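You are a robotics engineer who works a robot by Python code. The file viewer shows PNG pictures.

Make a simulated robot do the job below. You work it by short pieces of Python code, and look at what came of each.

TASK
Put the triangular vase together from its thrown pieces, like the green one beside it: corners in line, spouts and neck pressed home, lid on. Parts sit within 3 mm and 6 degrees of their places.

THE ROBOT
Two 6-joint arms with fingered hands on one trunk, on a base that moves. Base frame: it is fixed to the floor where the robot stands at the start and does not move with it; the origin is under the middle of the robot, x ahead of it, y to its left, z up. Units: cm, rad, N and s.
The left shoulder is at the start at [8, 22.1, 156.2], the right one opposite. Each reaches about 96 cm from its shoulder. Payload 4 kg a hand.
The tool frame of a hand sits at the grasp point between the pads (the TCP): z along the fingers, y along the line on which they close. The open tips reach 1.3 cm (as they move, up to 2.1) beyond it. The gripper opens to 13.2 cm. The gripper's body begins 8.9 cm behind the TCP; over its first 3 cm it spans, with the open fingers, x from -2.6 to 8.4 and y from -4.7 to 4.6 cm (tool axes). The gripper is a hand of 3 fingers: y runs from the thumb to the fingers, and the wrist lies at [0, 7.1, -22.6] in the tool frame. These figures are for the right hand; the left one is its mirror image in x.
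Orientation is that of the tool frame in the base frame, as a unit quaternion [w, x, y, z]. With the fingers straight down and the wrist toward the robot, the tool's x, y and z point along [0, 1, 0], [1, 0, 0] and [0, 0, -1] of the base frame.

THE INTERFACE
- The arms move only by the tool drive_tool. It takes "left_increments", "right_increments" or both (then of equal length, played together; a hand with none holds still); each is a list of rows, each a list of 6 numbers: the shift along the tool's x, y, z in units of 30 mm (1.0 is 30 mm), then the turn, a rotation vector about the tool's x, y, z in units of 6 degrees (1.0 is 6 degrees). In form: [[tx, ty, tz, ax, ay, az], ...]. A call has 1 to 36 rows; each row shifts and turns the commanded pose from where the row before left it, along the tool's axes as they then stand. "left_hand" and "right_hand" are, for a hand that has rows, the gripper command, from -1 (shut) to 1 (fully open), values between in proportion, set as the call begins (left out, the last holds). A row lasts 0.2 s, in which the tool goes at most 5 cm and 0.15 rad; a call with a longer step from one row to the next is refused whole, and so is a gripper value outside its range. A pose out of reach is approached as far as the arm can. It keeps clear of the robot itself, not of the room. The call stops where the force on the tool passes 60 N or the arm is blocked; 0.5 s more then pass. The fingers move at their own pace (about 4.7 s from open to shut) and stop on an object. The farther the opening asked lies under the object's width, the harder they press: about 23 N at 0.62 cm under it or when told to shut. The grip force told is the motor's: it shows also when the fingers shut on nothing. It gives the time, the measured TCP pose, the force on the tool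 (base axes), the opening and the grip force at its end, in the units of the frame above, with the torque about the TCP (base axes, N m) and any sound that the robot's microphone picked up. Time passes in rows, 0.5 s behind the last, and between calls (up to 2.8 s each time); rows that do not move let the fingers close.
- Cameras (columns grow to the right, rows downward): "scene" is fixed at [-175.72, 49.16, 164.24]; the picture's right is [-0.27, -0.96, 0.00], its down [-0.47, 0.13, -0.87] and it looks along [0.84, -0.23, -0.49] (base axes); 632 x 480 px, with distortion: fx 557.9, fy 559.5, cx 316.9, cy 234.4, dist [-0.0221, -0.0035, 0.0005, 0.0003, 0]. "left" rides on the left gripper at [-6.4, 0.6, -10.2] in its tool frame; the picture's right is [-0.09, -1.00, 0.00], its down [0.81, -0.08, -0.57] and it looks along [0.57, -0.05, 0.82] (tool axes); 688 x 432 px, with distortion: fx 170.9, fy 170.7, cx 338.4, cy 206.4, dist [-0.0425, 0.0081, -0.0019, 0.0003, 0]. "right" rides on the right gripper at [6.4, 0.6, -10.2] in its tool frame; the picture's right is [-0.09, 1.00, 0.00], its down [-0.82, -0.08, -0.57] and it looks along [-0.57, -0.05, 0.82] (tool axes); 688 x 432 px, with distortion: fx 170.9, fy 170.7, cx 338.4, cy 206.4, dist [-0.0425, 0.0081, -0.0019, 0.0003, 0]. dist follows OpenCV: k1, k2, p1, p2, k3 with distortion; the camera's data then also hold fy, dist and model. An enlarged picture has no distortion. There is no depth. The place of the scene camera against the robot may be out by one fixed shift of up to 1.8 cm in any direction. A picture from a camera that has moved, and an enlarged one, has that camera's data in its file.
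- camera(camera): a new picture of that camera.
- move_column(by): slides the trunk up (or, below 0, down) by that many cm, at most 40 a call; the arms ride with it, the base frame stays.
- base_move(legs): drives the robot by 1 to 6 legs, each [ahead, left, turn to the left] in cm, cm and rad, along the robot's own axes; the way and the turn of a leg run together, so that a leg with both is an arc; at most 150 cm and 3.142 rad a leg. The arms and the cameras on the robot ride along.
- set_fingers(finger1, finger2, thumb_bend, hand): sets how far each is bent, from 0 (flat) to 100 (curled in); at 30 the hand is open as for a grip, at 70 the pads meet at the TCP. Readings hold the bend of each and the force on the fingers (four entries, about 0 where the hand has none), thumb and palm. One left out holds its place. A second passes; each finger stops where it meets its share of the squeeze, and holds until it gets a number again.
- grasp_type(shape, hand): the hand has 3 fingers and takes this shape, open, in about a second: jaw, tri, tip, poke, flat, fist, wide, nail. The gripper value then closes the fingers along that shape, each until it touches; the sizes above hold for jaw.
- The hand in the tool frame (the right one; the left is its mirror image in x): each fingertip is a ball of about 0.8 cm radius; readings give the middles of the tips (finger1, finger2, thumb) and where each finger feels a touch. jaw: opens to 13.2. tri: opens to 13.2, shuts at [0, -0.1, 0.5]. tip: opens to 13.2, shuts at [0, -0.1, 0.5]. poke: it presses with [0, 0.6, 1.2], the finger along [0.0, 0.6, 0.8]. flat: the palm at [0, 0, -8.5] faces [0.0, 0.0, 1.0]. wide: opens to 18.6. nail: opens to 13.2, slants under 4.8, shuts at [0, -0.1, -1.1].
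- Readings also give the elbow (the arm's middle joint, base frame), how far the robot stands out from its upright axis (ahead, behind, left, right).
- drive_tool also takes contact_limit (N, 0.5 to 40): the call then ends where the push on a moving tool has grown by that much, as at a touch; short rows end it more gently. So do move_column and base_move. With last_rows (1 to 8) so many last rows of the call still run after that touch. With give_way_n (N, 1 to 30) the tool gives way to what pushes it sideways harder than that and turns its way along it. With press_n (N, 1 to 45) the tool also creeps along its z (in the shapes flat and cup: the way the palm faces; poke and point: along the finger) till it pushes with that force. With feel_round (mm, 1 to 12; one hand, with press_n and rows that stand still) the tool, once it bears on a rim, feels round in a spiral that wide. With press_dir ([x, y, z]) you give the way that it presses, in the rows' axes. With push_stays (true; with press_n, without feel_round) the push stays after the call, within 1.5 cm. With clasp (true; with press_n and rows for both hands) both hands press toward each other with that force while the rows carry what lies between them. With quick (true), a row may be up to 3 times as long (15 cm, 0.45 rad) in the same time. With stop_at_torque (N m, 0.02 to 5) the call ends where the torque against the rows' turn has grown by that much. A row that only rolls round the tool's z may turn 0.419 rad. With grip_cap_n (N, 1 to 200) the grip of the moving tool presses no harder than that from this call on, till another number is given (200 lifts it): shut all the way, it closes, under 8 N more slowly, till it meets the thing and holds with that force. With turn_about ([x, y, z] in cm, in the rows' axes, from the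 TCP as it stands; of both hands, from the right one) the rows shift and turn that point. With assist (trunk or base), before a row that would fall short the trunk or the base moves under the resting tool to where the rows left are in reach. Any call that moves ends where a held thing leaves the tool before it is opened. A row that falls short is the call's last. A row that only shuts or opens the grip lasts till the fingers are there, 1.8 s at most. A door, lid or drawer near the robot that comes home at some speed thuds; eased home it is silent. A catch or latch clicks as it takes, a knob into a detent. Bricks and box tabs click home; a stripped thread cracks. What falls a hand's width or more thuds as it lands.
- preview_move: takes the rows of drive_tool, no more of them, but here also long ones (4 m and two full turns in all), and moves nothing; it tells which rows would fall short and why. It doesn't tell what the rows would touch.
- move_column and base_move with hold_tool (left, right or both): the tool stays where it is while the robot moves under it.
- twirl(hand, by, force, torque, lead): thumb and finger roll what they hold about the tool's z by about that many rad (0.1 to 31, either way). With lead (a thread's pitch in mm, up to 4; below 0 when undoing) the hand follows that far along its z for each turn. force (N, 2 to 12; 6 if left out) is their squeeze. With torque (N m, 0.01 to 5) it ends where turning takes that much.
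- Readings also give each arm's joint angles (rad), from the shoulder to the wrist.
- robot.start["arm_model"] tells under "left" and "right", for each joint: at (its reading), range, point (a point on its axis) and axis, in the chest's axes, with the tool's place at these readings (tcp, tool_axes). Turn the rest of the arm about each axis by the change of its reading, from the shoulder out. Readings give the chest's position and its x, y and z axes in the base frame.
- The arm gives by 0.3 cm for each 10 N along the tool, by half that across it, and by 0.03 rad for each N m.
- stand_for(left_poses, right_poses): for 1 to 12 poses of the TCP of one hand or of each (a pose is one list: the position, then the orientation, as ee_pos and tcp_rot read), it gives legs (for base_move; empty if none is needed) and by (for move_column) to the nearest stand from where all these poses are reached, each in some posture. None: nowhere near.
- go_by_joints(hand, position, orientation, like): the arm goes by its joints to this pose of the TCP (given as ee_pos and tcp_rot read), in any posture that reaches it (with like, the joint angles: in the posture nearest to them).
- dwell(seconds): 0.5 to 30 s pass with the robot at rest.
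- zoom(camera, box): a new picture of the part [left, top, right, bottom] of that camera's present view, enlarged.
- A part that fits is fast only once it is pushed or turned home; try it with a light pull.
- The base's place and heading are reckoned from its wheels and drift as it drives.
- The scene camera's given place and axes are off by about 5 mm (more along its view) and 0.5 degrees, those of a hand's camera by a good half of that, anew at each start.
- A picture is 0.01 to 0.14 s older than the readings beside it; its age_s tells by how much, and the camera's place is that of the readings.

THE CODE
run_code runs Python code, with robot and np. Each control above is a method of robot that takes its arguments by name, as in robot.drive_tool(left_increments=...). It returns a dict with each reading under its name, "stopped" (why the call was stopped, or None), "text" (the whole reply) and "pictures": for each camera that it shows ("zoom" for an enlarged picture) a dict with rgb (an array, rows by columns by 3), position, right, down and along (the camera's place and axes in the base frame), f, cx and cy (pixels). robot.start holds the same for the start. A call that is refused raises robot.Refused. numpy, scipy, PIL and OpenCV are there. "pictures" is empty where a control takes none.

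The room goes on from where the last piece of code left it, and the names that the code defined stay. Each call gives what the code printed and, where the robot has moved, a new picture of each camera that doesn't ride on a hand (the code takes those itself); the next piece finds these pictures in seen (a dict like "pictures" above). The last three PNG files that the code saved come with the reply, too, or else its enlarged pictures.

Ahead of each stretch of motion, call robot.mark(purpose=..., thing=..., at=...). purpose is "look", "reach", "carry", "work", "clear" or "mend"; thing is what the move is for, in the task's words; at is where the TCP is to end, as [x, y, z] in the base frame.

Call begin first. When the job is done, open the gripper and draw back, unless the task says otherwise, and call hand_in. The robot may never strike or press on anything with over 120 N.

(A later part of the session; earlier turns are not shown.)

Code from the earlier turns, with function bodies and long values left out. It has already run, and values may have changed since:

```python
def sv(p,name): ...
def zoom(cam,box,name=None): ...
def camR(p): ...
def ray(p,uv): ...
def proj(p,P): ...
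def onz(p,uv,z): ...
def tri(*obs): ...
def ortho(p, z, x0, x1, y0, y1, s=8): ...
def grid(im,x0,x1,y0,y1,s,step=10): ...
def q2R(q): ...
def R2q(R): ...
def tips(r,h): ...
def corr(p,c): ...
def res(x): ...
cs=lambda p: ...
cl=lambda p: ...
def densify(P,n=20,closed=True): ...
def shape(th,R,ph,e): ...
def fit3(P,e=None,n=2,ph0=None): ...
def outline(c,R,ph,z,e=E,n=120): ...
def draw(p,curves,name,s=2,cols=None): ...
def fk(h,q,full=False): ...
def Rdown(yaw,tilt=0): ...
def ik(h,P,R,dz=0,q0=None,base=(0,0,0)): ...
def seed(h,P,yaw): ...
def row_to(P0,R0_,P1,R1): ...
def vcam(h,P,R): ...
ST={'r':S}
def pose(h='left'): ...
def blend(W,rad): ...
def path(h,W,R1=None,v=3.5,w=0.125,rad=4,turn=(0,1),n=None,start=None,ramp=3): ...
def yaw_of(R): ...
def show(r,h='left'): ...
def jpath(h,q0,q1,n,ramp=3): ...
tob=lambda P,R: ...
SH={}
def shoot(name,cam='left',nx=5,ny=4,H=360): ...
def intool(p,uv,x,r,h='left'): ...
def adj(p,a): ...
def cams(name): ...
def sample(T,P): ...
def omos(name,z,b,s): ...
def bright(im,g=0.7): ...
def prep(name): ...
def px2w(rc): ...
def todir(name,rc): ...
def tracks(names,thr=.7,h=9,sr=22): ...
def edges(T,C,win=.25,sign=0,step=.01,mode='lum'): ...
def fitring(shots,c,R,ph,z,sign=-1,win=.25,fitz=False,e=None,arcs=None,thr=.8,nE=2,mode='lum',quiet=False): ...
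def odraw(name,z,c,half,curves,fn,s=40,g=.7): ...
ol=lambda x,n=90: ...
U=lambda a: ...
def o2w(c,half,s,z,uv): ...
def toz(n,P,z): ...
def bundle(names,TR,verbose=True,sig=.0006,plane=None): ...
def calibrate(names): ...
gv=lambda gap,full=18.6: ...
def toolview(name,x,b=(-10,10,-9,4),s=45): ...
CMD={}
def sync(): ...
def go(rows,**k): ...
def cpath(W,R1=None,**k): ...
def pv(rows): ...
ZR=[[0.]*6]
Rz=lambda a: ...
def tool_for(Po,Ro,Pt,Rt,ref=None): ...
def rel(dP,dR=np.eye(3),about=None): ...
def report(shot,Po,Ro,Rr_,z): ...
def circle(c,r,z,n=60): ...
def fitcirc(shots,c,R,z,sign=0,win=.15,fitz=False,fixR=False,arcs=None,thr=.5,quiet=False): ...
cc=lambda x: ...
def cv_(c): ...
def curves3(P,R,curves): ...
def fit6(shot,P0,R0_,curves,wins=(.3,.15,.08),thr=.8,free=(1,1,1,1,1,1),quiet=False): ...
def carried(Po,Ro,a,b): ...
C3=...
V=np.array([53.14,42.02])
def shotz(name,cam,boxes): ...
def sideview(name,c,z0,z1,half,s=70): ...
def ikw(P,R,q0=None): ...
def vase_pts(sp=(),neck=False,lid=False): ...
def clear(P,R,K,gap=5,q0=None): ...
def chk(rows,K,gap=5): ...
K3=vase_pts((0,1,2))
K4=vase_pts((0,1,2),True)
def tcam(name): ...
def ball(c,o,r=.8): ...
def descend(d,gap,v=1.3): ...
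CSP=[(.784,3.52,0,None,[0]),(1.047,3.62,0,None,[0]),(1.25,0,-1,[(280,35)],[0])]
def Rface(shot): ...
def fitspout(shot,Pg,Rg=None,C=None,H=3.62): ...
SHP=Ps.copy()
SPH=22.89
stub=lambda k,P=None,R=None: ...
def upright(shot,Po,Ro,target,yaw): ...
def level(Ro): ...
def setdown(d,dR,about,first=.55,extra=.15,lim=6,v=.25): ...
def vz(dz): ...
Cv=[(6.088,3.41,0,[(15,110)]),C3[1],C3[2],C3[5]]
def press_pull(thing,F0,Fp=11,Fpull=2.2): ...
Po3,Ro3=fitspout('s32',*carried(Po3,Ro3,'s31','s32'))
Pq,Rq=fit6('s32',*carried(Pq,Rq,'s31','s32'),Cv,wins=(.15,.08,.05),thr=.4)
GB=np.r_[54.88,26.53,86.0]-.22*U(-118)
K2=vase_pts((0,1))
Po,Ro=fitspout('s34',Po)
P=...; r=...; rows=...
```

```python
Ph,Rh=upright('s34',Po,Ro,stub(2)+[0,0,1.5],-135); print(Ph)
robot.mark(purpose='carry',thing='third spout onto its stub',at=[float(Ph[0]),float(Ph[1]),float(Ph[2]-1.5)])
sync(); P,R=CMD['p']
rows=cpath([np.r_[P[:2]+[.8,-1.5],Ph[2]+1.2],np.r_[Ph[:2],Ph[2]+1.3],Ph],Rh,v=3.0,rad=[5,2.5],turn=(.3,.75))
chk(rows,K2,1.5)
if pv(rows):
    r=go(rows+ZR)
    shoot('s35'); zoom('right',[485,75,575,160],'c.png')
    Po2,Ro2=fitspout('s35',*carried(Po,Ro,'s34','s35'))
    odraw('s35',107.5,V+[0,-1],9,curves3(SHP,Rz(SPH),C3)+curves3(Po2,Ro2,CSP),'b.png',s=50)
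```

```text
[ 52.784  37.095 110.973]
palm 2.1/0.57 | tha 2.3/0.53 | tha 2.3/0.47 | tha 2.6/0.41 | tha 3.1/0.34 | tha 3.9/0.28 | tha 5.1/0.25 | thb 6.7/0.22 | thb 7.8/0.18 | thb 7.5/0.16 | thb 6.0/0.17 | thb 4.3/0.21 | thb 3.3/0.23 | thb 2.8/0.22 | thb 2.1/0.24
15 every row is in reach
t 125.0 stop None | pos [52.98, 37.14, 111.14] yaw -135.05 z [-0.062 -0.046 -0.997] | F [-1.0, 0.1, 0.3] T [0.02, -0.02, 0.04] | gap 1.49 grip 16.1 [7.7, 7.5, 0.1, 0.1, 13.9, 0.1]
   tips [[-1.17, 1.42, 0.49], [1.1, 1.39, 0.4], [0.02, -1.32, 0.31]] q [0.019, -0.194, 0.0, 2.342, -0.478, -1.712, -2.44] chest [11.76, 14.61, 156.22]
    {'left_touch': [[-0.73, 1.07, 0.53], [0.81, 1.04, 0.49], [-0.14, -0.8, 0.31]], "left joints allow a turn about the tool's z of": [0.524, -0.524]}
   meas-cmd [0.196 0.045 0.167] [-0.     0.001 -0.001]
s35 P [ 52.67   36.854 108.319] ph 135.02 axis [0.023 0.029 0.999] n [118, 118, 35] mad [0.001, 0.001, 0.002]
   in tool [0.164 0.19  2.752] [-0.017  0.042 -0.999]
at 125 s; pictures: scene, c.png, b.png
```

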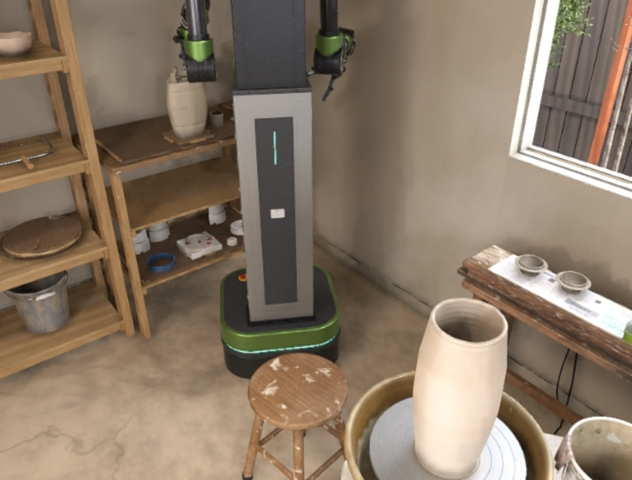

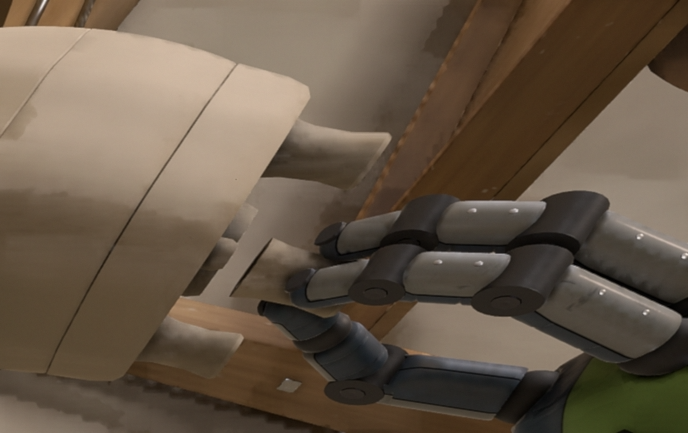

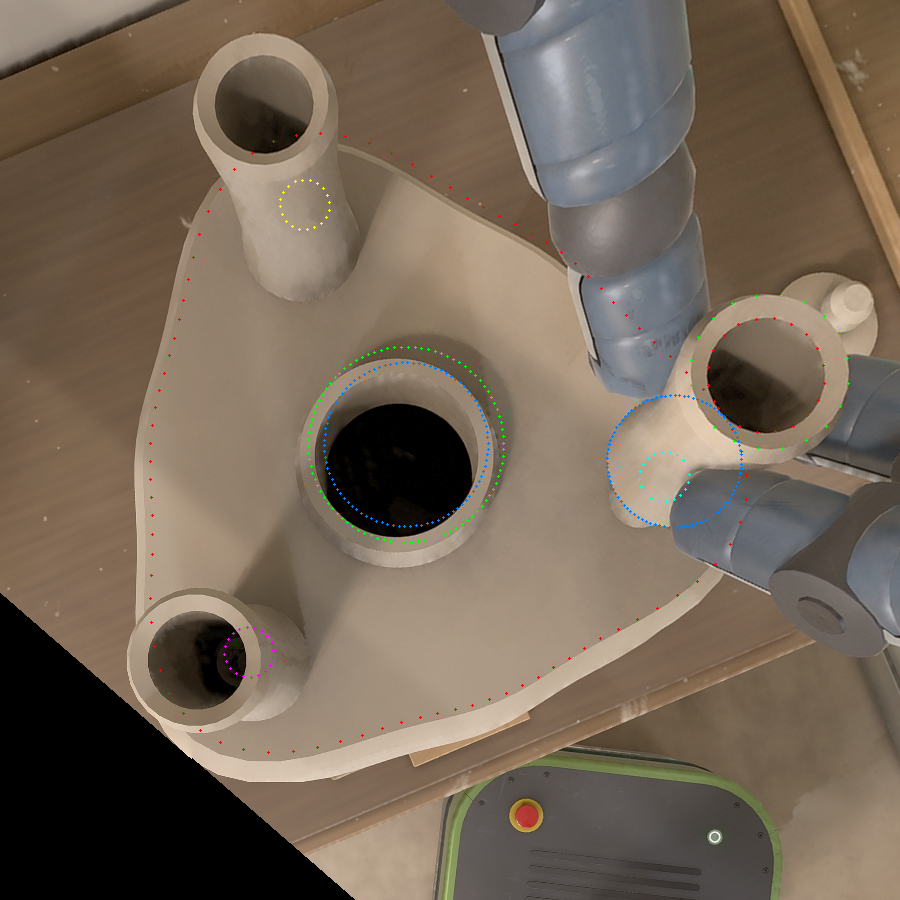

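```python
SPT=[(1.047,7.03,0,None,[0],5.195*U(120*k)[:2]) for k in range(3)]
Cv=[(6.088,3.41,0,[(130,220)]),C3[1],C3[2],SPT[0],SPT[1]]
Pq,Rq=fit6('s35',SHP+[-.23,.17,0],Rz(SPH),Cv[:3],wins=(.1,.07),thr=.4,free=(1,1,1,0,0,1))
Pq,Rq=fit6('s35',Pq,Rq,Cv,wins=(.06,.05),thr=.4)
tg=stub(2,Pq,Rq); print(tg,tg-Po2)
if ST['mad']<.012 and np.linalg.norm((tg-Po2)[:2])<.45:
    r=setdown(tg-Po2,level(Ro2),Po2,first=.5,extra=.2)
    shoot('s36'); zoom('right',[485,75,575,160],'c.png')
    Po3,Ro3=fitspout('s36',*carried(Po2,Ro2,'s35','s36'))
    Pq,Rq=fit6('s36',Po3-(tg-Pq),Rq,Cv,wins=(.12,.08,.05),thr=.4,free=(1,1,1,0,0,1)); print(stub(2,Pq,Rq)-Po3)
```

```text
s35 P [ 53.058  42.102 103.242] ph 23.09 axis [0. 0. 1.] n [60, 120, 72] mad [0.0, 0.001, 0.009]
s35 P [ 53.053  42.098 103.234] ph 23.13 axis [0.002 0.001 1.   ] n [60, 119, 73, 120, 120] mad [0.001, 0.001, 0.01, 0.001, 0.009]
[ 52.436  36.945 106.652] [-0.234  0.091 -1.668]
t 127.7 stop stopped in row 9 (left hand): the force on the tool changed by as much as was asked; the commanded pose now lies on the row's line, as far along as the tool got | pos [52.57, 36.98, 109.5] yaw -135.01 z [-0.038 -0.014 -0.999] | F [0.5, 0.7, 0.0] T [-0.01, -0.01, 0.0] | gap 1.53 grip 23.4 [11.1, 11.4, 0.0, 0.0, 21.1, 0.1]
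   tips [[-1.23, 1.32, 0.42], [1.1, 1.39, 0.4], [0.02, -1.32, 0.31]] q [-0.012, -0.241, 0.0, 2.323, -0.518, -1.637, -2.389] chest [11.85, 14.71, 156.15]
    {'left_touch': [[-0.72, 0.94, 0.42], [1.0, 0.99, 0.41], [-0.07, -0.8, 0.26]], "left joints allow a turn about the tool's z of": [0.524, -0.524], 'heard': 'snap', 'stopped in row 9 (left hand)': "the force on the tool changed by as much as was asked; the commanded pose now lies on the row's line, as far along as the tool got"}
   meas-cmd [ 0.084 -0.124  0.381] [ 0.002 -0.    -0.001]
s36 P [ 52.613  36.762 106.905] ph 134.94 axis [0.001 0.004 1.   ] n [102, 120, 33] mad [0.001, 0.001, 0.01]
   in tool [0.171 0.211 2.709] [-0.02   0.032 -0.999]
s36 P [ 53.244  41.931 103.504] ph 23.02 axis [0.002 0.001 1.   ] n [60, 120, 68, 120, 94] mad [0.0, 0.001, 0.01, 0.0, 0.009]
[0.005 0.016 0.017]
at 128 s; pictures: scene, c.png
```

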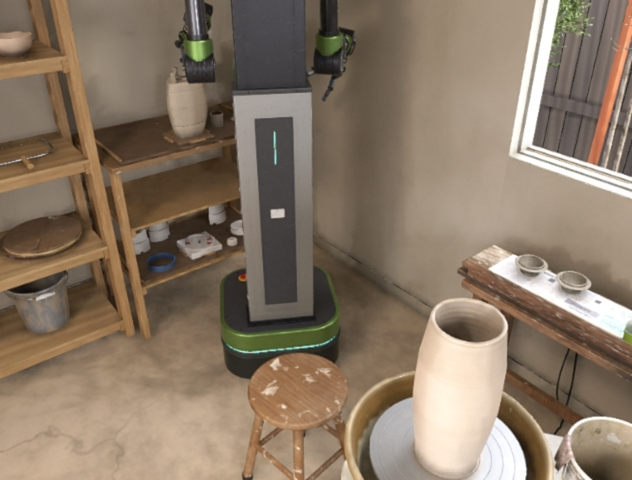

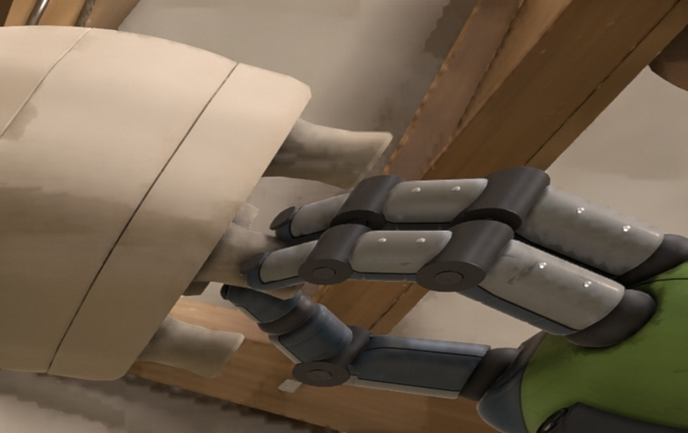

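```python
r=press_pull('third spout',0,Fp=10)
shoot('s37')
Po3,Ro3=fitspout('s37',*carried(Po3,Ro3,'s36','s37'))
Pq,Rq=fit6('s37',*carried(Pq,Rq,'s36','s37'),Cv,wins=(.12,.08,.05),thr=.4); print(stub(2,Pq,Rq)-Po3)
zoom('right',[485,75,575,160],'c.png')
calibrate(['s0','s1','s2','s6','s10','s11','s21','s22','s28','s33'])
n1=fitcirc(['s1','s10','s28'],[63.76,28.65],2.383,88.56,win=.08,fitz=True)
n2=fitcirc(['s1','s28'],n1,2.75,n1[3],win=.07,fitz=True)
n3=fitcirc(['s1','s28'],n1,2.87,n1[3]-.2,sign=-1,win=.07,fitz=True,arcs={'s1':[(290,140)],'s28':[(280,90)]})
n4=fitcirc(['s28'],n1,2.8,83.15,sign=-1,win=.1,arcs={'s28':[(150,250)]})
odraw('s28',88.5,n1,7,[cc(x) for x in (n1,n2,n3,n4)],'a.png',s=60)
```

```text
t 128.8 stop None | pos [52.69, 36.94, 109.29] yaw -135.02 z [-0.031 -0.013 -0.999] | F [0.5, -0.3, 10.9] T [-0.01, 0.02, -0.01] | gap 1.58 grip 23.2 [12.5, 12.7, 0.1, 0.1, 23.7, 0.1]
   tips [[-1.23, 1.32, 0.42], [1.1, 1.39, 0.4], [0.02, -1.32, 0.31]] q [-0.012, -0.244, 0.0, 2.321, -0.518, -1.627, -2.384] chest [11.67, 14.67, 156.18]
    {'left_mean force': [0.89, 0.38, 10.23], 'left_touch': [[-0.74, 1.06, 0.4], [0.98, 0.93, 0.45], [-0.07, -0.8, 0.35]], 'right_mean force': [-0.14, -0.04, 0.16], "left joints allow a turn about the tool's z of": [0.524, -0.524]}
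   meas-cmd [ 0.12 -0.04  0.29] [ 0.001 -0.007  0.   ]
t 130.3 stop None | pos [52.52, 37.2, 109.62] yaw -134.91 z [-0.036 -0.013 -0.999] | F [1.1, -0.6, -2.5] T [0.0, -0.04, -0.04] | gap 1.46 grip 23.2 [10.3, 10.6, 0.0, 0.0, 19.2, 0.0]
   tips [[-1.23, 1.32, 0.42], [1.1, 1.39, 0.4], [0.02, -1.32, 0.31]] q [-0.012, -0.243, 0.0, 2.33, -0.52, -1.641, -2.391] chest [11.92, 14.71, 156.19]
    {'left_mean force': [1.42, -0.31, -2.41], 'left_touch': [[-0.75, 1.01, 0.41], [0.78, 0.93, 0.42], [-0.09, -0.8, 0.35]], 'right_mean force': [0.11, -0.19, 0.24], "left joints allow a turn about the tool's z of": [0.524, -0.524]}
   meas-cmd [-0.05   0.22  -0.101] [ 0.001 -0.003  0.002]
s37 P [ 52.431  36.853 106.892] ph 134.96 axis [0.002 0.017 1.   ] n [97, 118, 34] mad [0.0, 0.0, 0.001]
   in tool [0.19  0.211 2.735] [-0.027  0.023 -0.999]
s37 P [ 53.082  41.994 103.418] ph 22.77 axis [0.002 0.011 1.   ] n [60, 120, 72, 119, 99] mad [0.0, 0.0, 0.01, 0.0, 0.0]
[ 0.006  0.024 -0.008]
cal [ 0.038 -0.026  0.357] [ 0.914 -1.103 -0.514] sd [0.028 0.029 0.041] [0.49  0.638 0.874] drift [ 0.13   0.031 -0.001] n 196 [ 63  99 106  59  63  60  77  50  73  47] med mrad 0.097
s0 [ 0.013 -0.015 -0.068] [-0.954  0.761  0.295]
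s1 [-0.009  0.015 -0.043] [ 0.431  0.233 -0.332]
s2 [-0.034 -0.078 -0.02 ] [-1.378  0.443  0.276]
s6 [ 0.031 -0.036  0.012] [ 0.254 -0.966 -0.552]
s10 [-0.018 -0.03   0.007] [ 0.179 -0.604 -0.589]
s11 [-0.023  0.087  0.   ] [ 0.99  -0.712  0.368]
s21 [ 0.006 -0.044 -0.062] [-0.41  -0.279 -0.501]
s22 [-0.02   0.068  0.088] [-1.117 -0.179  0.188]
s28 [ 0.023 -0.009  0.041] [-0.728  0.243 -0.527]
s33 [0.031 0.042 0.005] [0.19 0.12 1.09]
board 83.146 0.008 52 free 83.25
['s1', 's10', 's28'] c [63.744 28.626] r 2.388 z 88.547 n [119, 97, 116] mad 0.006
['s1', 's28'] c [63.751 28.629] r 2.779 z 88.535 n [119, 120] mad 0.006
['s1', 's28'] c [63.71  28.611] r 2.885 z 88.469 n [70, 56] mad 0.010
['s28'] c [63.687 28.617] r 2.799 z 83.150 n [33] mad 0.006
at 130 s; pictures: scene, c.png, a.png
```

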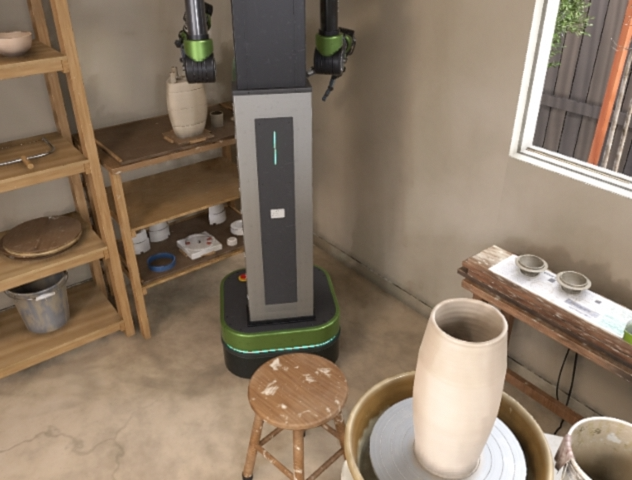

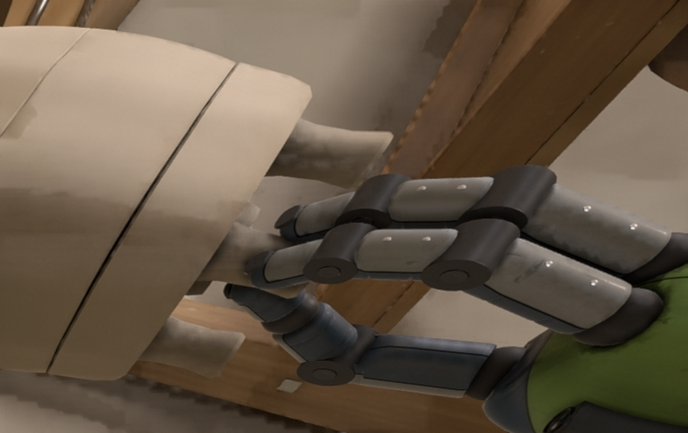

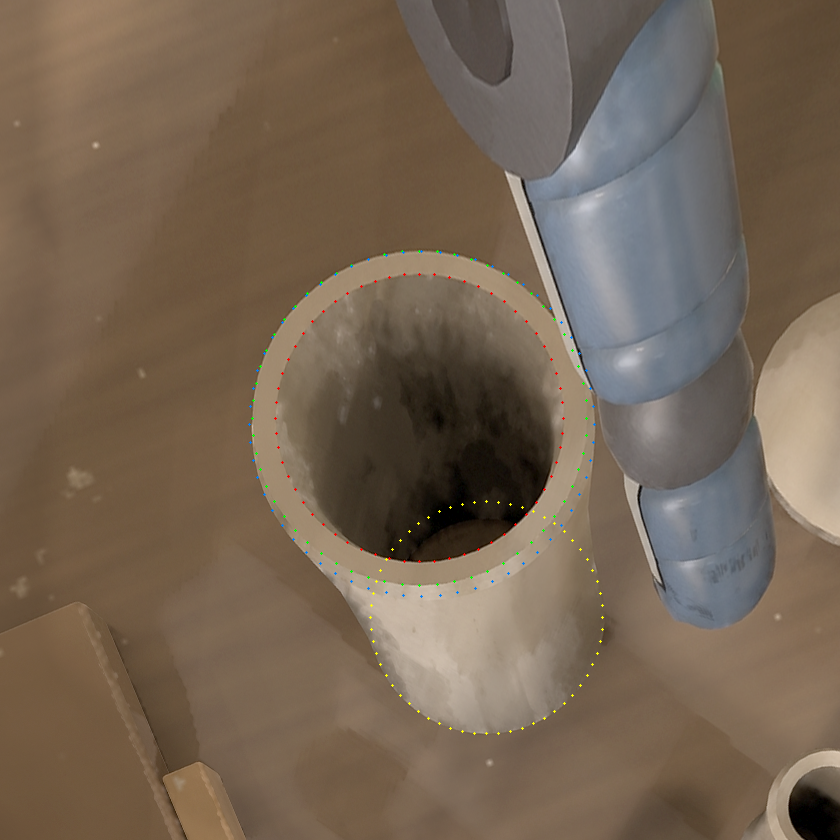

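```python
robot.mark(purpose='clear',thing='third spout',at=[52.6,37.1,113.8])
r=go(vz(-.2)+ZR*2,left_hand=gv(4.6))
GN=np.r_[63.75,28.63,88.15]-.12*U(-102)
P,R=CMD['p']
rows=cpath([np.r_[P[:2],114],np.r_[GN[:2]+[.8,-.8],112],np.r_[GN[:2],92.3]],Rdown(-102),v=3.0,rad=[2.5,7],turn=(.3,.85))
chk(rows,K3,7.6)
CNK=[(2.388,5.39,0,None,[0]),(2.78,5.39,0,[(270,90)],[0]),(2.85,0,-1,[(305,45)],[0])]
if r['left_finger_gap']>3.8 and pv(rows):
    robot.mark(purpose='reach',thing='neck of the vase',at=[float(v) for v in GN])
    r=go(rows+ZR,left_hand=gv(7.6))
    shoot('s38'); sv(SH['s38']['full'],'a.png')
    Po,Ro=fitspout('s38',np.array([63.75,28.63,83.15]),C=CNK,H=5.39)
    odraw('s38',88.5,Po,6,curves3(Po,Ro,CNK),'b.png',s=60)
```

```text
t 131.5 stop None | pos [52.72, 37.09, 109.46] yaw -134.80 z [-0.036 -0.013 -0.999] | F [0.2, -0.6, -0.1] T [-0.01, 0.0, 0.0] | gap 4.62 grip 0.0 [0.1, 0.0, 0.0, 0.1, 0.0, 0.1]
   tips [[-1.17, 3.14, 0.48], [1.18, 3.06, 0.49], [-0.05, -3.07, 0.37]] q [-0.012, -0.243, 0.0, 2.327, -0.518, -1.637, -2.389] chest [11.89, 14.69, 156.19]
    {'left_mean force': [0.42, -0.47, -0.03], 'right_mean force': [0.25, -0.28, 0.24], "left joints allow a turn about the tool's z of": [0.524, -0.524]}
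   meas-cmd [ 0.15   0.11  -0.061] [ 0.001 -0.003  0.004]
thb 1.5/0.24 | thb 2.3/0.20 | f1b 3.4/0.20 | f1b 3.7/0.22 | f1b 5.3/0.22 | f1b 7.5/0.21 | thb 9.6/0.21 | cam 9.5/0.21 | cam 8.0/0.20 | cam 6.5/0.20 | cam 5.7/0.22 | cam 5.0/0.27 | cam 4.2/0.32 | cam 3.7/0.36 | cam 3.5/0.38
15 every row is in reach
t 135.0 stop None | pos [63.83, 28.91, 92.18] yaw -101.82 z [-0.002 -0.002 -1.   ] | F [0.5, 0.3, -0.6] T [0.01, 0.0, -0.02] | gap 7.48 grip 0.1 [0.0, 0.0, 0.0, 0.0, 0.0, 0.1]
   tips [[-1.21, 4.58, 0.51], [1.19, 4.56, 0.4], [-0.03, -4.63, 0.41]] q [-0.215, 0.12, 0.0, 1.431, -0.691, -1.634, -1.463] chest [11.97, 14.66, 156.19]
    {"left joints allow a turn about the tool's z of": [1.396, -0.698]}
   meas-cmd [ 0.055  0.163 -0.12 ] [-0.002  0.002  0.003]
s38 P [63.776 28.623 83.18 ] ph 168.13 axis [0.002 0.002 1.   ] n [119, 61, 34] mad [0.01, 0.003, 0.0]
   in tool [-0.03   0.227  9.15 ] [ 0.     0.001 -1.   ]
at 135 s; pictures: scene, a.png, b.png
```

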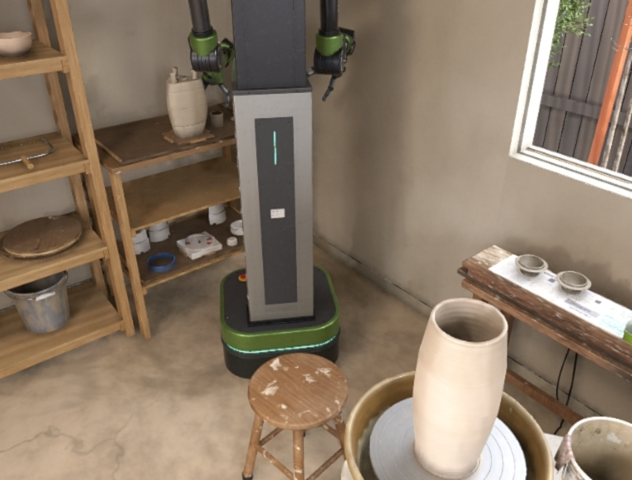

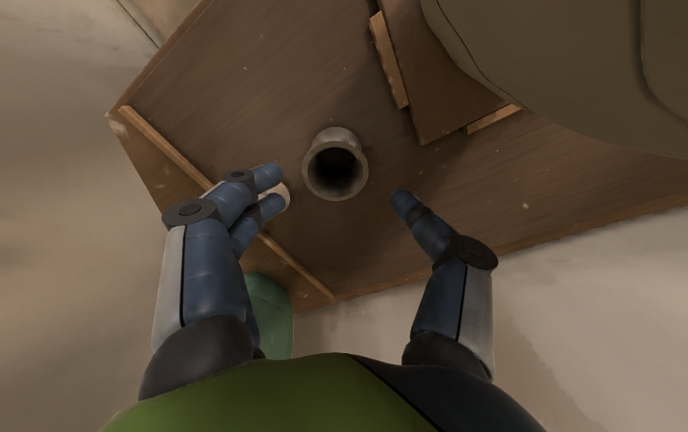

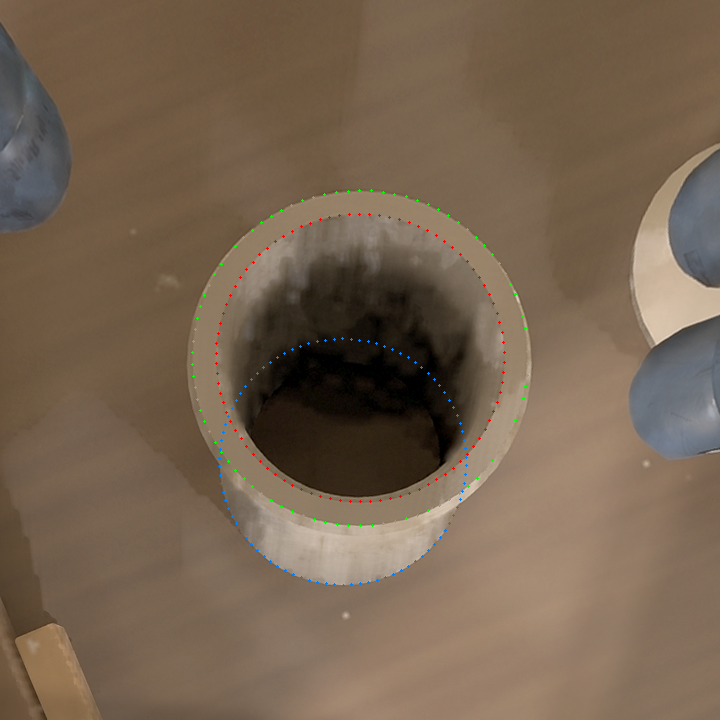

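```python
CNK[0]=(2.388,5.39,0,[(80,280)],[0])
r=descend([-.03,.1,4.19],7.0)
r=go(ZR*4,left_hand=-1)
shoot('s39')
Po,Ro=fitspout('s39',Po,C=CNK,H=5.39)
odraw('s39',88.5,Po,6,curves3(Po,Ro,CNK),'b.png',s=60)
```

```text
t 136.5 stop None | pos [63.83, 28.79, 88.03] yaw -101.82 z [-0.    -0.002 -1.   ] | F [0.1, 0.9, -0.3] T [0.02, 0.0, -0.03] | gap 6.89 grip 0.0 [0.0, 0.1, 0.0, 0.0, 0.1, 0.1]
   tips [[-1.21, 4.26, 0.52], [1.14, 4.17, 0.55], [0.0, -4.42, 0.39]] q [-0.216, 0.143, 0.0, 1.274, -0.691, -1.532, -1.377] chest [11.97, 14.66, 156.19]
    {"left joints allow a turn about the tool's z of": [1.396, -1.396]}
   meas-cmd [ 0.105  0.134 -0.08 ] [-0.002  0.     0.003]
t 138.4 stop None | pos [63.81, 28.8, 88.01] yaw -101.82 z [-0.    -0.002 -1.   ] | F [-0.7, 0.0, -0.2] T [-0.01, -0.01, -0.03] | gap 4.82 grip 22.9 [11.7, 10.3, 0.0, 0.0, 21.6, 0.0]
   tips [[-1.19, 3.3, 0.49], [1.21, 3.2, 0.47], [0.05, -3.05, 0.31]] q [-0.216, 0.143, 0.0, 1.276, -0.691, -1.531, -1.377] chest [11.97, 14.66, 156.19]
    {'left_mean force': [-0.01, 0.04, -0.14], 'left_touch': [[-1.12, 2.8, 0.51], [0.95, 2.72, 0.58], [-0.06, -2.44, 0.26]], 'right_mean force': [-0.15, -0.11, 0.15], "left joints allow a turn about the tool's z of": [1.396, -1.396]}
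   meas-cmd [ 0.085  0.144 -0.1  ] [-0.002  0.     0.003]
s39 P [63.825 28.705 83.11 ] ph 168.11 axis [-0.004 -0.013  1.   ] n [65, 60, 34] mad [0.001, 0.0, 0.0]
   in tool [-0.008  0.134  4.797] [-0.002  0.015 -1.   ]
at 138 s; pictures: scene, b.png
```

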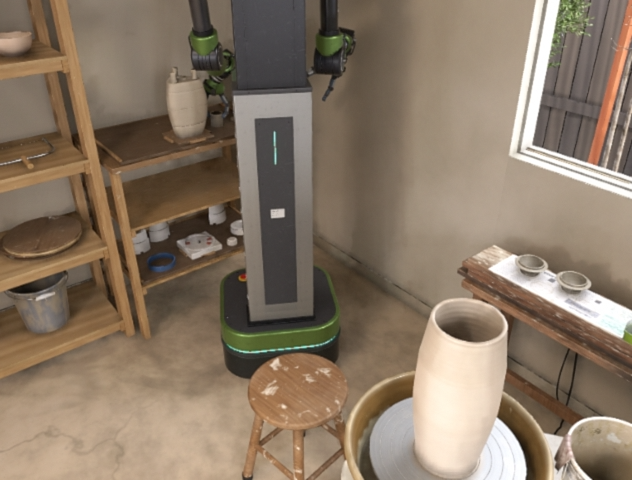

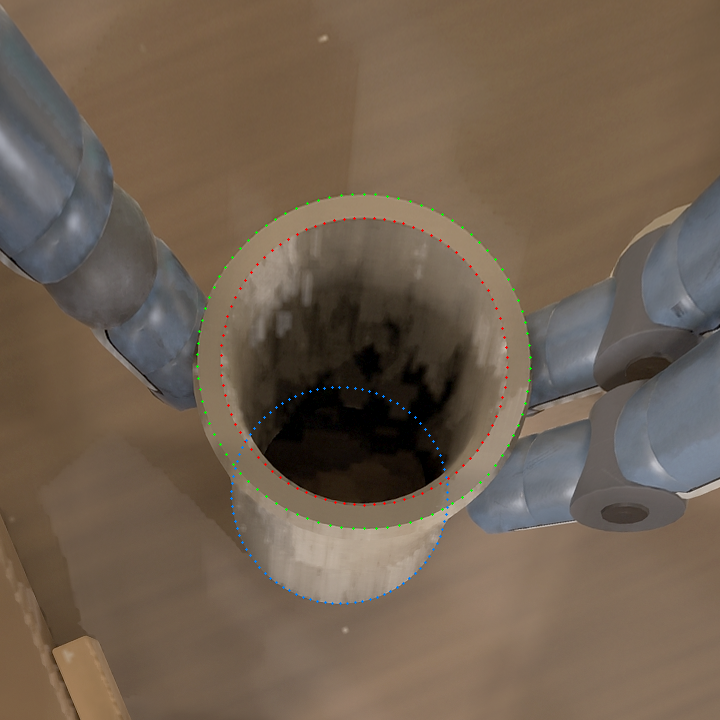

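```python
SHP=np.array([53.19,41.93,103.33])
Ph,Rh=upright('s39',Po,Ro,SHP+[0,0,3.41+1.5],-133); print(Ph)
robot.mark(purpose='carry',thing='neck onto the collar of the shoulder',at=[float(Ph[0]),float(Ph[1]),float(Ph[2]-1.5)])
sync(); P,R=CMD['p']
rows,Ps_,_=path('left',[np.r_[P[:2]+[.5,-.5],117.3],np.r_[Ph[:2],117.2],Ph],Rh,v=3.0,rad=[7,2.0],turn=(.25,.7),start=CMD['p'],ramp=4)
chk(rows,K3,5)
print([round(float(K3.query(circle(p,2.85,p[2]-4.8,36))[0].min()),1) for p in Ps_])
if pv(rows):
    r=go(rows+ZR)
    shoot('s40'); zoom('right',[495,75,595,165],'c.png')
    Po2,Ro2=fitspout('s40',*carried(Po,Ro,'s39','s40'),C=CNK)
    odraw('s40',107.5,V,9,curves3(SHP,Rz(SPH),C3[:2]+SPT)+curves3(Po2,Ro2,CNK),'b.png',s=50)
```

```text
[ 53.34   42.069 113.035]
cam 3.0/0.47 | cam 3.2/0.43 | cam 3.5/0.39 | cam 4.1/0.33 | cam 5.0/0.26 | cam 5.7/0.20 | cam 6.6/0.16 | cam 8.0/0.14 | cam 9.9/0.14 | thb 11.1/0.13 | f1b 11.2/0.13 | f1b 9.9/0.13 | f1b 8.0/0.13 | f1b 6.3/0.15 | f1b 5.5/0.16 | thb 5.4/0.16 | thb 5.0/0.13 | thb 3.3/0.15 | f2b 2.1/0.17 | f2b 1.5/0.19
[9.1, 8.8, 8.5, 8.0, 7.7, 7.5, 7.6, 7.9, 8.4, 9.0, 8.9, 7.7, 5.4, 3.3, 2.2, 2.1, 1.8, 1.0, 1.0, 1.0]
20 every row is in reach
t 142.9 stop None | pos [53.21, 41.96, 113.17] yaw -132.92 z [-0.01  -0.009 -1.   ] | F [-0.2, -0.5, -1.3] T [0.01, 0.0, -0.02] | gap 4.82 grip 23.2 [11.7, 10.3, 0.0, 0.1, 21.6, 0.0]
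   tips [[-1.19, 3.3, 0.49], [1.21, 3.2, 0.47], [0.05, -3.05, 0.31]] q [0.162, -0.192, 0.0, 2.396, -0.459, -1.665, -2.539] chest [11.9, 14.72, 156.19]
    {'left_touch': [[-1.05, 2.86, 0.54], [0.95, 2.7, 0.56], [-0.03, -2.53, 0.31]], "left joints allow a turn about the tool's z of": [0.349, -0.524]}
   meas-cmd [-0.13  -0.109  0.135] [ 0.001 -0.001  0.001]
s40 P [ 53.132  41.797 108.341] ph 137.17 axis [-0.003  0.001  1.   ] n [60, 61, 34] mad [0.001, 0.0, 0.001]
   in tool [-0.005  0.127  4.797] [-0.002  0.016 -1.   ]
at 143 s; pictures: scene, c.png, b.png
```

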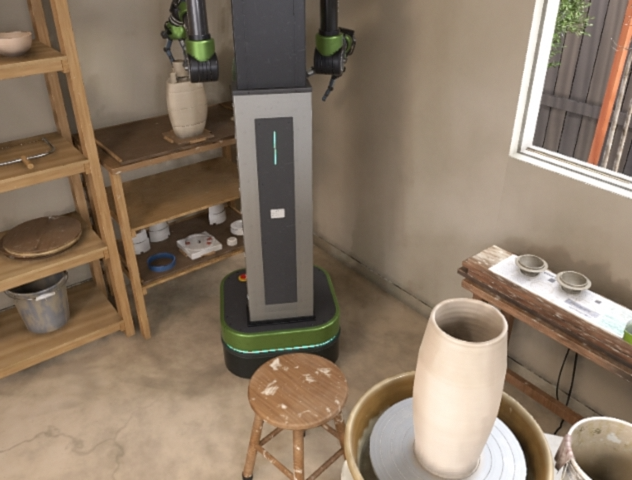

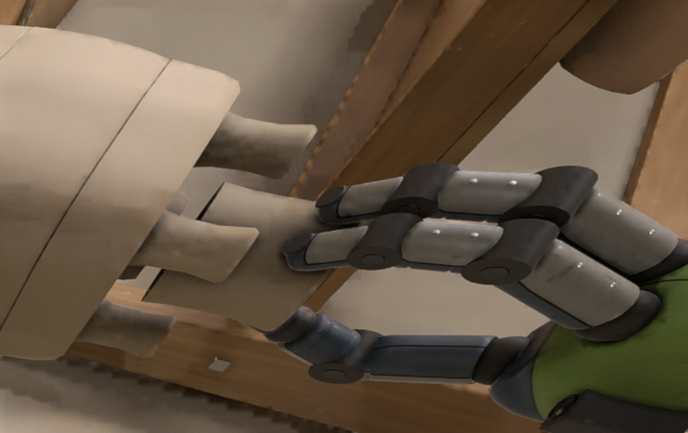

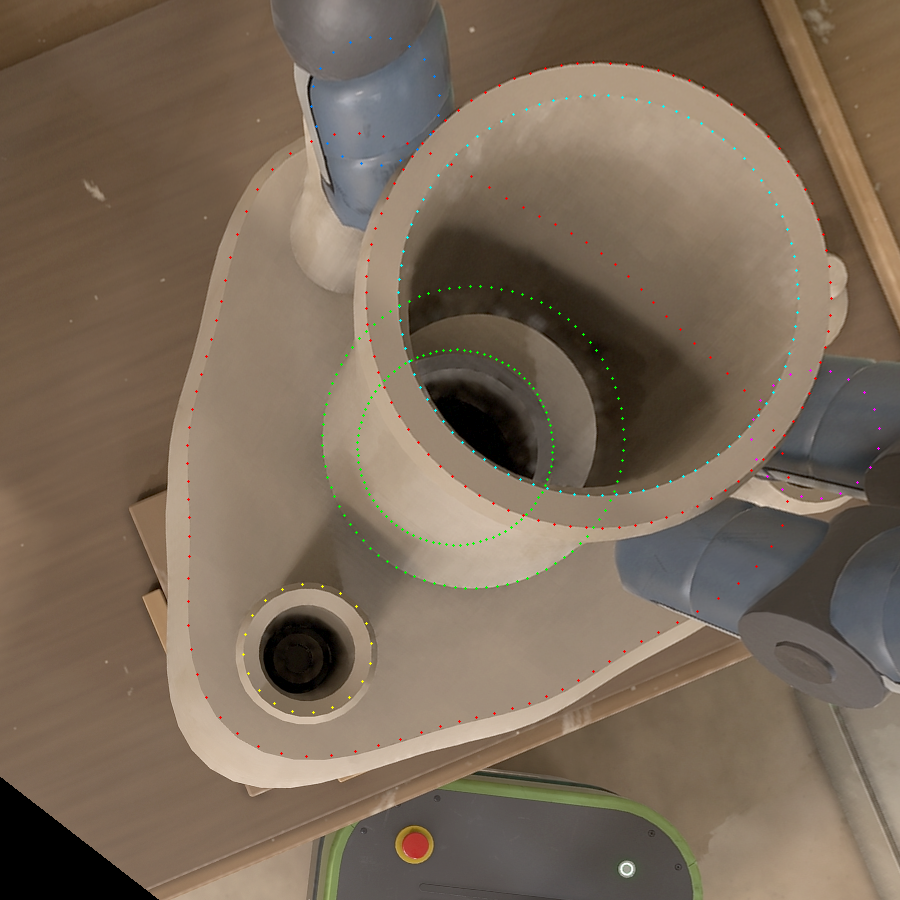

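```python
Cv=[(6.088,3.41,0,[(20,205)]),(1.949,4.2,0,[(240,350)],[0]),(1.634,4.2,0,[(240,350)],[0]),SPT[1]]
Pq,Rq=fit6('s40',SHP+[-.06,0,0],Rz(SPH),Cv[:3],wins=(.1,.07),thr=.4,free=(1,1,1,0,0,1))
Pq,Rq=fit6('s40',Pq,Rq,Cv,wins=(.06,.05),thr=.4)
tg=Pq+3.41*Rq[:,2]; print(tg,tg-Po2)
if ST['mad']<.012 and np.linalg.norm((tg-Po2)[:2])<.45:
    r=setdown(tg-Po2,level(Ro2),Po2,first=.5,extra=.2,lim=8)
    shoot('s41'); zoom('right',[495,75,595,165],'c.png')
    Po3,Ro3=fitspout('s41',*carried(Po2,Ro2,'s40','s41'),C=CNK)
    Pq,Rq=fit6('s41',Po3-(tg-Pq),Rq,Cv,wins=(.12,.08,.05),thr=.4,free=(1,1,1,0,0,1)); print(Pq+3.41*Rq[:,2]-Po3)
```

```text
s40 P [ 53.119  41.927 103.334] ph 22.86 axis [0. 0. 1.] n [123, 37, 37] mad [0.001, 0.01, 0.011]
s40 P [ 53.118  41.924 103.333] ph 22.86 axis [0.    0.001 1.   ] n [123, 36, 37, 119] mad [0.0, 0.011, 0.01, 0.001]
[ 53.12   41.927 106.743] [-0.012  0.13  -1.598]
t 144.9 stop None | pos [53.26, 42.21, 111.48] yaw -132.92 z [-0.009 -0.012 -1.   ] | F [1.1, -1.5, 3.4] T [-0.04, 0.06, -0.03] | gap 4.82 grip 23.1 [11.9, 11.0, 0.2, 0.0, 22.2, 0.0]
   tips [[-1.19, 3.3, 0.49], [1.21, 3.2, 0.47], [0.05, -3.05, 0.31]] q [0.171, -0.216, 0.0, 2.363, -0.452, -1.609, -2.52] chest [11.84, 14.73, 156.14]
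    {'left_touch': [[-1.1, 2.73, 0.52], [1.02, 2.7, 0.62], [-0.14, -2.52, 0.31]], "left joints allow a turn about the tool's z of": [0.349, -0.698], 'heard': 'snap'}
   meas-cmd [-0.082  0.017  0.244] [-0.003 -0.005  0.001]
s41 P [ 53.115  41.967 106.783] ph 137.05 axis [0.    0.001 1.   ] n [61, 61, 28] mad [0.001, 0.0, 0.01]
   in tool [-0.009  0.146  4.767] [ 0.001  0.013 -1.   ]
s41 P [ 53.102  41.956 103.35 ] ph 22.75 axis [0.    0.001 1.   ] n [123, 10, 36, 119] mad [0.0, 0.001, 0.01, 0.0]
[-0.011 -0.008 -0.023]
at 145 s; pictures: scene, c.png
```

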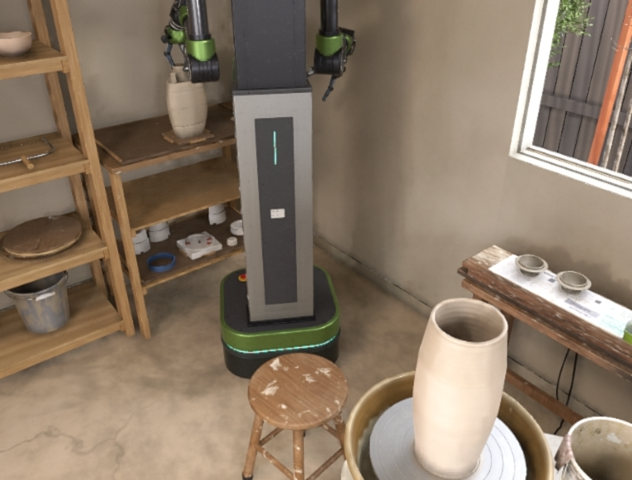

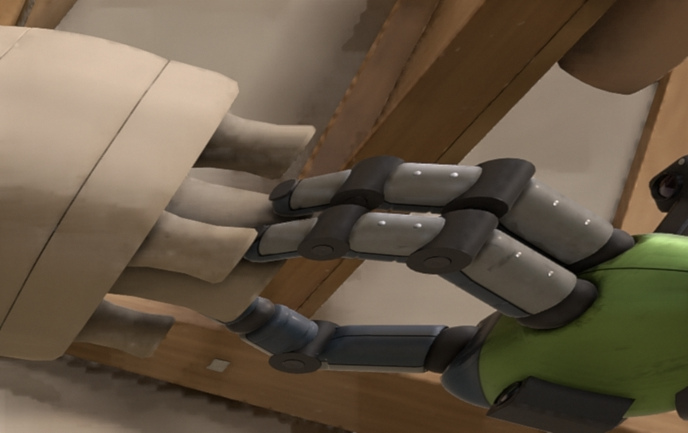

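```python
r=press_pull('neck',3.4,Fp=12,Fpull=2.8)
shoot('s42')
Po3,Ro3=fitspout('s42',*carried(Po3,Ro3,'s41','s42'),C=CNK)
Pq,Rq=fit6('s42',*carried(Pq,Rq,'s41','s42'),Cv,wins=(.12,.08,.05),thr=.4); print(Pq+3.41*Rq[:,2]-Po3)
zoom('right',[495,75,595,165],'c.png'); zoom('left',[230,100,450,260],'a.png');
```

```text
t 146.0 stop None | pos [53.23, 42.16, 111.52] yaw -132.92 z [-0.007 -0.008 -1.   ] | F [-0.9, -1.3, 14.0] T [-0.02, 0.07, 0.01] | gap 4.84 grip 23.4 [13.1, 12.7, 0.0, 0.1, 23.3, 0.0]
   tips [[-1.19, 3.3, 0.49], [1.19, 3.26, 0.4], [0.05, -3.05, 0.31]] q [0.171, -0.215, 0.0, 2.358, -0.454, -1.606, -2.517] chest [11.69, 14.64, 156.12]
    {'left_mean force': [-0.73, -0.02, 13.24], 'left_touch': [[-1.09, 2.79, 0.55], [0.92, 2.75, 0.45], [-0.07, -2.57, 0.26]], 'right_mean force': [0.07, 0.26, -0.08], "left joints allow a turn about the tool's z of": [0.349, -0.698]}
   meas-cmd [-0.112 -0.033  0.731] [ 0.001 -0.006  0.001]
t 147.5 stop None | pos [53.27, 42.23, 111.77] yaw -132.82 z [-0.01  -0.009 -1.   ] | F [-0.2, -0.4, -4.1] T [-0.02, 0.0, 0.01] | gap 4.84 grip 22.9 [11.6, 11.8, 0.0, 0.1, 22.7, 0.0]
   tips [[-1.19, 3.3, 0.49], [1.2, 3.12, 0.48], [0.05, -3.05, 0.31]] q [0.171, -0.213, 0.0, 2.368, -0.454, -1.618, -2.524] chest [11.92, 14.8, 156.18]
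    {'left_mean force': [-0.1, -0.12, -3.97], 'left_touch': [[-1.15, 2.84, 0.47], [1.0, 2.78, 0.5], [-0.06, -2.65, 0.37]], 'right_mean force': [-0.26, -0.31, -0.16], "left joints allow a turn about the tool's z of": [0.349, -0.698]}
   meas-cmd [-0.072  0.037  0.05 ] [-0.001 -0.004  0.003]
s42 P [ 53.083  42.068 106.929] ph 137.08 axis [-0.007  0.01   1.   ] n [62, 61, 28] mad [0.001, 0.0, 0.009]
   in tool [0.038 0.133 4.804] [-0.012  0.012 -1.   ]
s42 P [ 53.108  42.043 103.515] ph 22.86 axis [-0.008  0.01   1.   ] n [123, 16, 36, 119] mad [0.0, 0.005, 0.01, 0.001]
[-0.002  0.007 -0.004]
at 148 s; pictures: scene, c.png, a.png
```

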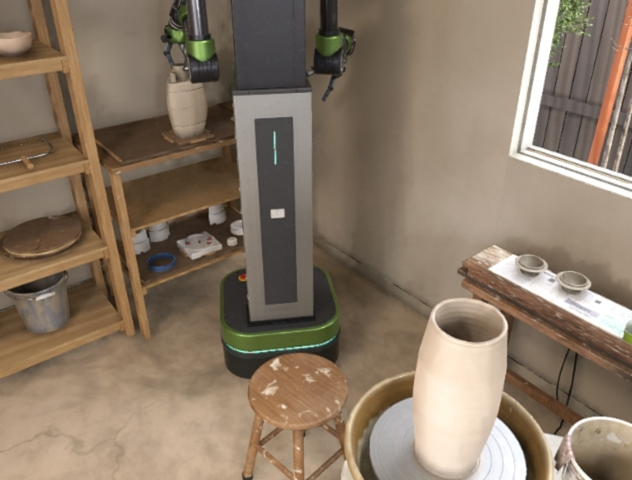

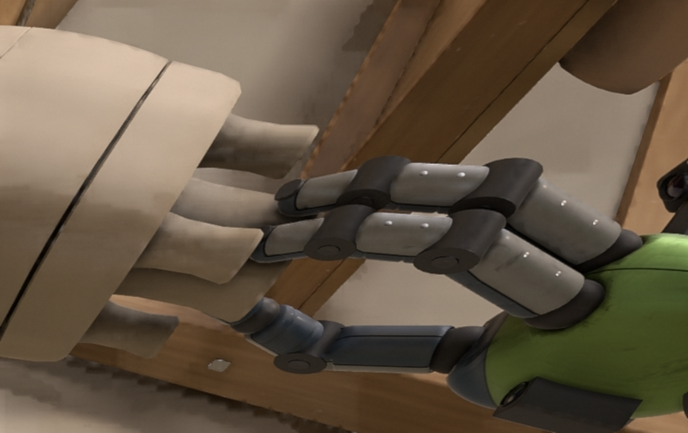

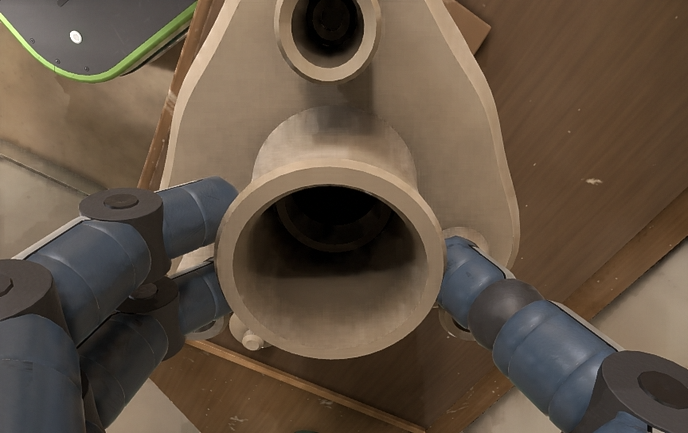

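```python
r=go(vz(-.17)*2)
robot.mark(purpose='clear',thing='neck',at=[53.3,42.2,115.5])
r=go(ZR,left_hand=gv(6.6))
GL=np.r_[67.62,19.43,86.43]-.22*U(-130)
P,R=CMD['p']
rows=cpath([np.r_[P[:2],116.2],np.r_[GL[:2],112],np.r_[GL[:2],90.7]],Rdown(-130),v=3.2,rad=[2.2,11],turn=(.1,.85))
chk(rows,K4,6.6)
if r['left_finger_gap']>6.1 and max(r['left_finger forces'])<1 and pv(rows):
    robot.mark(purpose='reach',thing='lid of the vase',at=[float(v) for v in GL])
    r=go(rows+ZR)
    shoot('s43'); sv(SH['s43']['full'],'a.png')
    CLD=[(2.946,1.125,-1,None,[0]),(.699,3.92,0,None,[0])]
    Po,Ro=fit6('s43',[67.62,19.43,83.15],Rface('s43'),CLD[:1],wins=(.3,.1),thr=.4,free=(1,1,1,0,0,0))
    Po,Ro=fitspout('s43',Po,Ro,C=CLD)
    zoom('right',[485,65,605,175],'c.png'); zoom('right',[355,155,385,183],'b.png')
```

```text
t 148.3 stop None | pos [53.39, 42.06, 111.61] yaw -132.82 z [-0.01  -0.009 -1.   ] | F [0.6, -1.4, -0.1] T [-0.01, 0.01, 0.03] | gap 4.84 grip 22.6 [11.8, 12.4, 0.0, 0.0, 22.7, 0.0]
   tips [[-1.19, 3.3, 0.49], [1.2, 3.12, 0.48], [0.05, -3.05, 0.31]] q [0.171, -0.215, 0.0, 2.363, -0.454, -1.611, -2.52] chest [11.82, 14.6, 156.2]
    {'left_touch': [[-1.06, 2.76, 0.51], [0.98, 2.72, 0.53], [-0.07, -2.61, 0.28]], "left joints allow a turn about the tool's z of": [0.349, -0.698]}
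   meas-cmd [ 0.048 -0.133  0.23 ] [-0.001 -0.004  0.003]
t 149.5 stop None | pos [53.2, 42.2, 111.47] yaw -132.82 z [-0.01  -0.009 -1.   ] | F [1.1, 0.1, -0.2] T [-0.02, 0.01, -0.02] | gap 6.54 grip 0.1 [0.1, 0.0, 0.1, 0.0, 0.1, 0.0]
   tips [[-1.18, 4.08, 0.48], [1.1, 4.1, 0.47], [0.08, -4.21, 0.38]] q [0.171, -0.218, 0.0, 2.363, -0.454, -1.607, -2.519] chest [11.83, 14.65, 156.19]
    {'left_mean force': [0.19, -1.05, 0.44], 'right_mean force': [-0.14, -0.14, -0.07], "left joints allow a turn about the tool's z of": [0.349, -0.698]}
   meas-cmd [-0.142  0.007  0.09 ] [-0.001 -0.004  0.003]
f1b 0.1/0.21 | f1b 0.9/0.17 | thb 2.5/0.16 | thb 2.9/0.22 | f1b 3.9/0.20 | f1b 5.8/0.19 | f1b 8.4/0.18 | f1b 11.2/0.18 | fore 13.3/0.19 | fore 13.2/0.22 | fore 13.0/0.27 | fore 12.6/0.33 | fore 12.2/0.39 | fore 11.6/0.46 | fore 11.0/0.53 | fore 10.5/0.60 | fore 10.3/0.64 | fore 10.1/0.66
18 every row is in reach
t 153.6 stop None | pos [67.46, 19.44, 90.86] yaw -130.35 z [ 0.001  0.004 -1.   ] | F [-0.4, 0.2, 0.4] T [-0.01, 0.0, -0.01] | gap 6.51 grip 0.1 [0.0, 0.0, 0.0, 0.1, 0.0, 0.0]
   tips [[-1.18, 4.08, 0.48], [1.1, 4.1, 0.47], [0.08, -4.21, 0.38]] q [-0.377, 0.23, 0.0, 1.243, -0.703, -1.36, -1.669] chest [11.86, 14.53, 156.19]
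    {"left joints allow a turn about the tool's z of": [1.047, -4.887]}
   meas-cmd [-0.301 -0.159  0.16 ] [ 0.004 -0.001 -0.006]
s43 P [67.61  19.303 83.122] ph 139.76 axis [0. 0. 1.] n [120] mad [0.001]
s43 P [67.61  19.301 83.123] ph 139.76 axis [0.    0.002 1.   ] n [120, 39] mad [0.0, 0.0]
   in tool [0.248 0.048 7.697] [-0.002 -0.005 -1.   ]
at 154 s; pictures: scene, a.png, c.png, b.png
```

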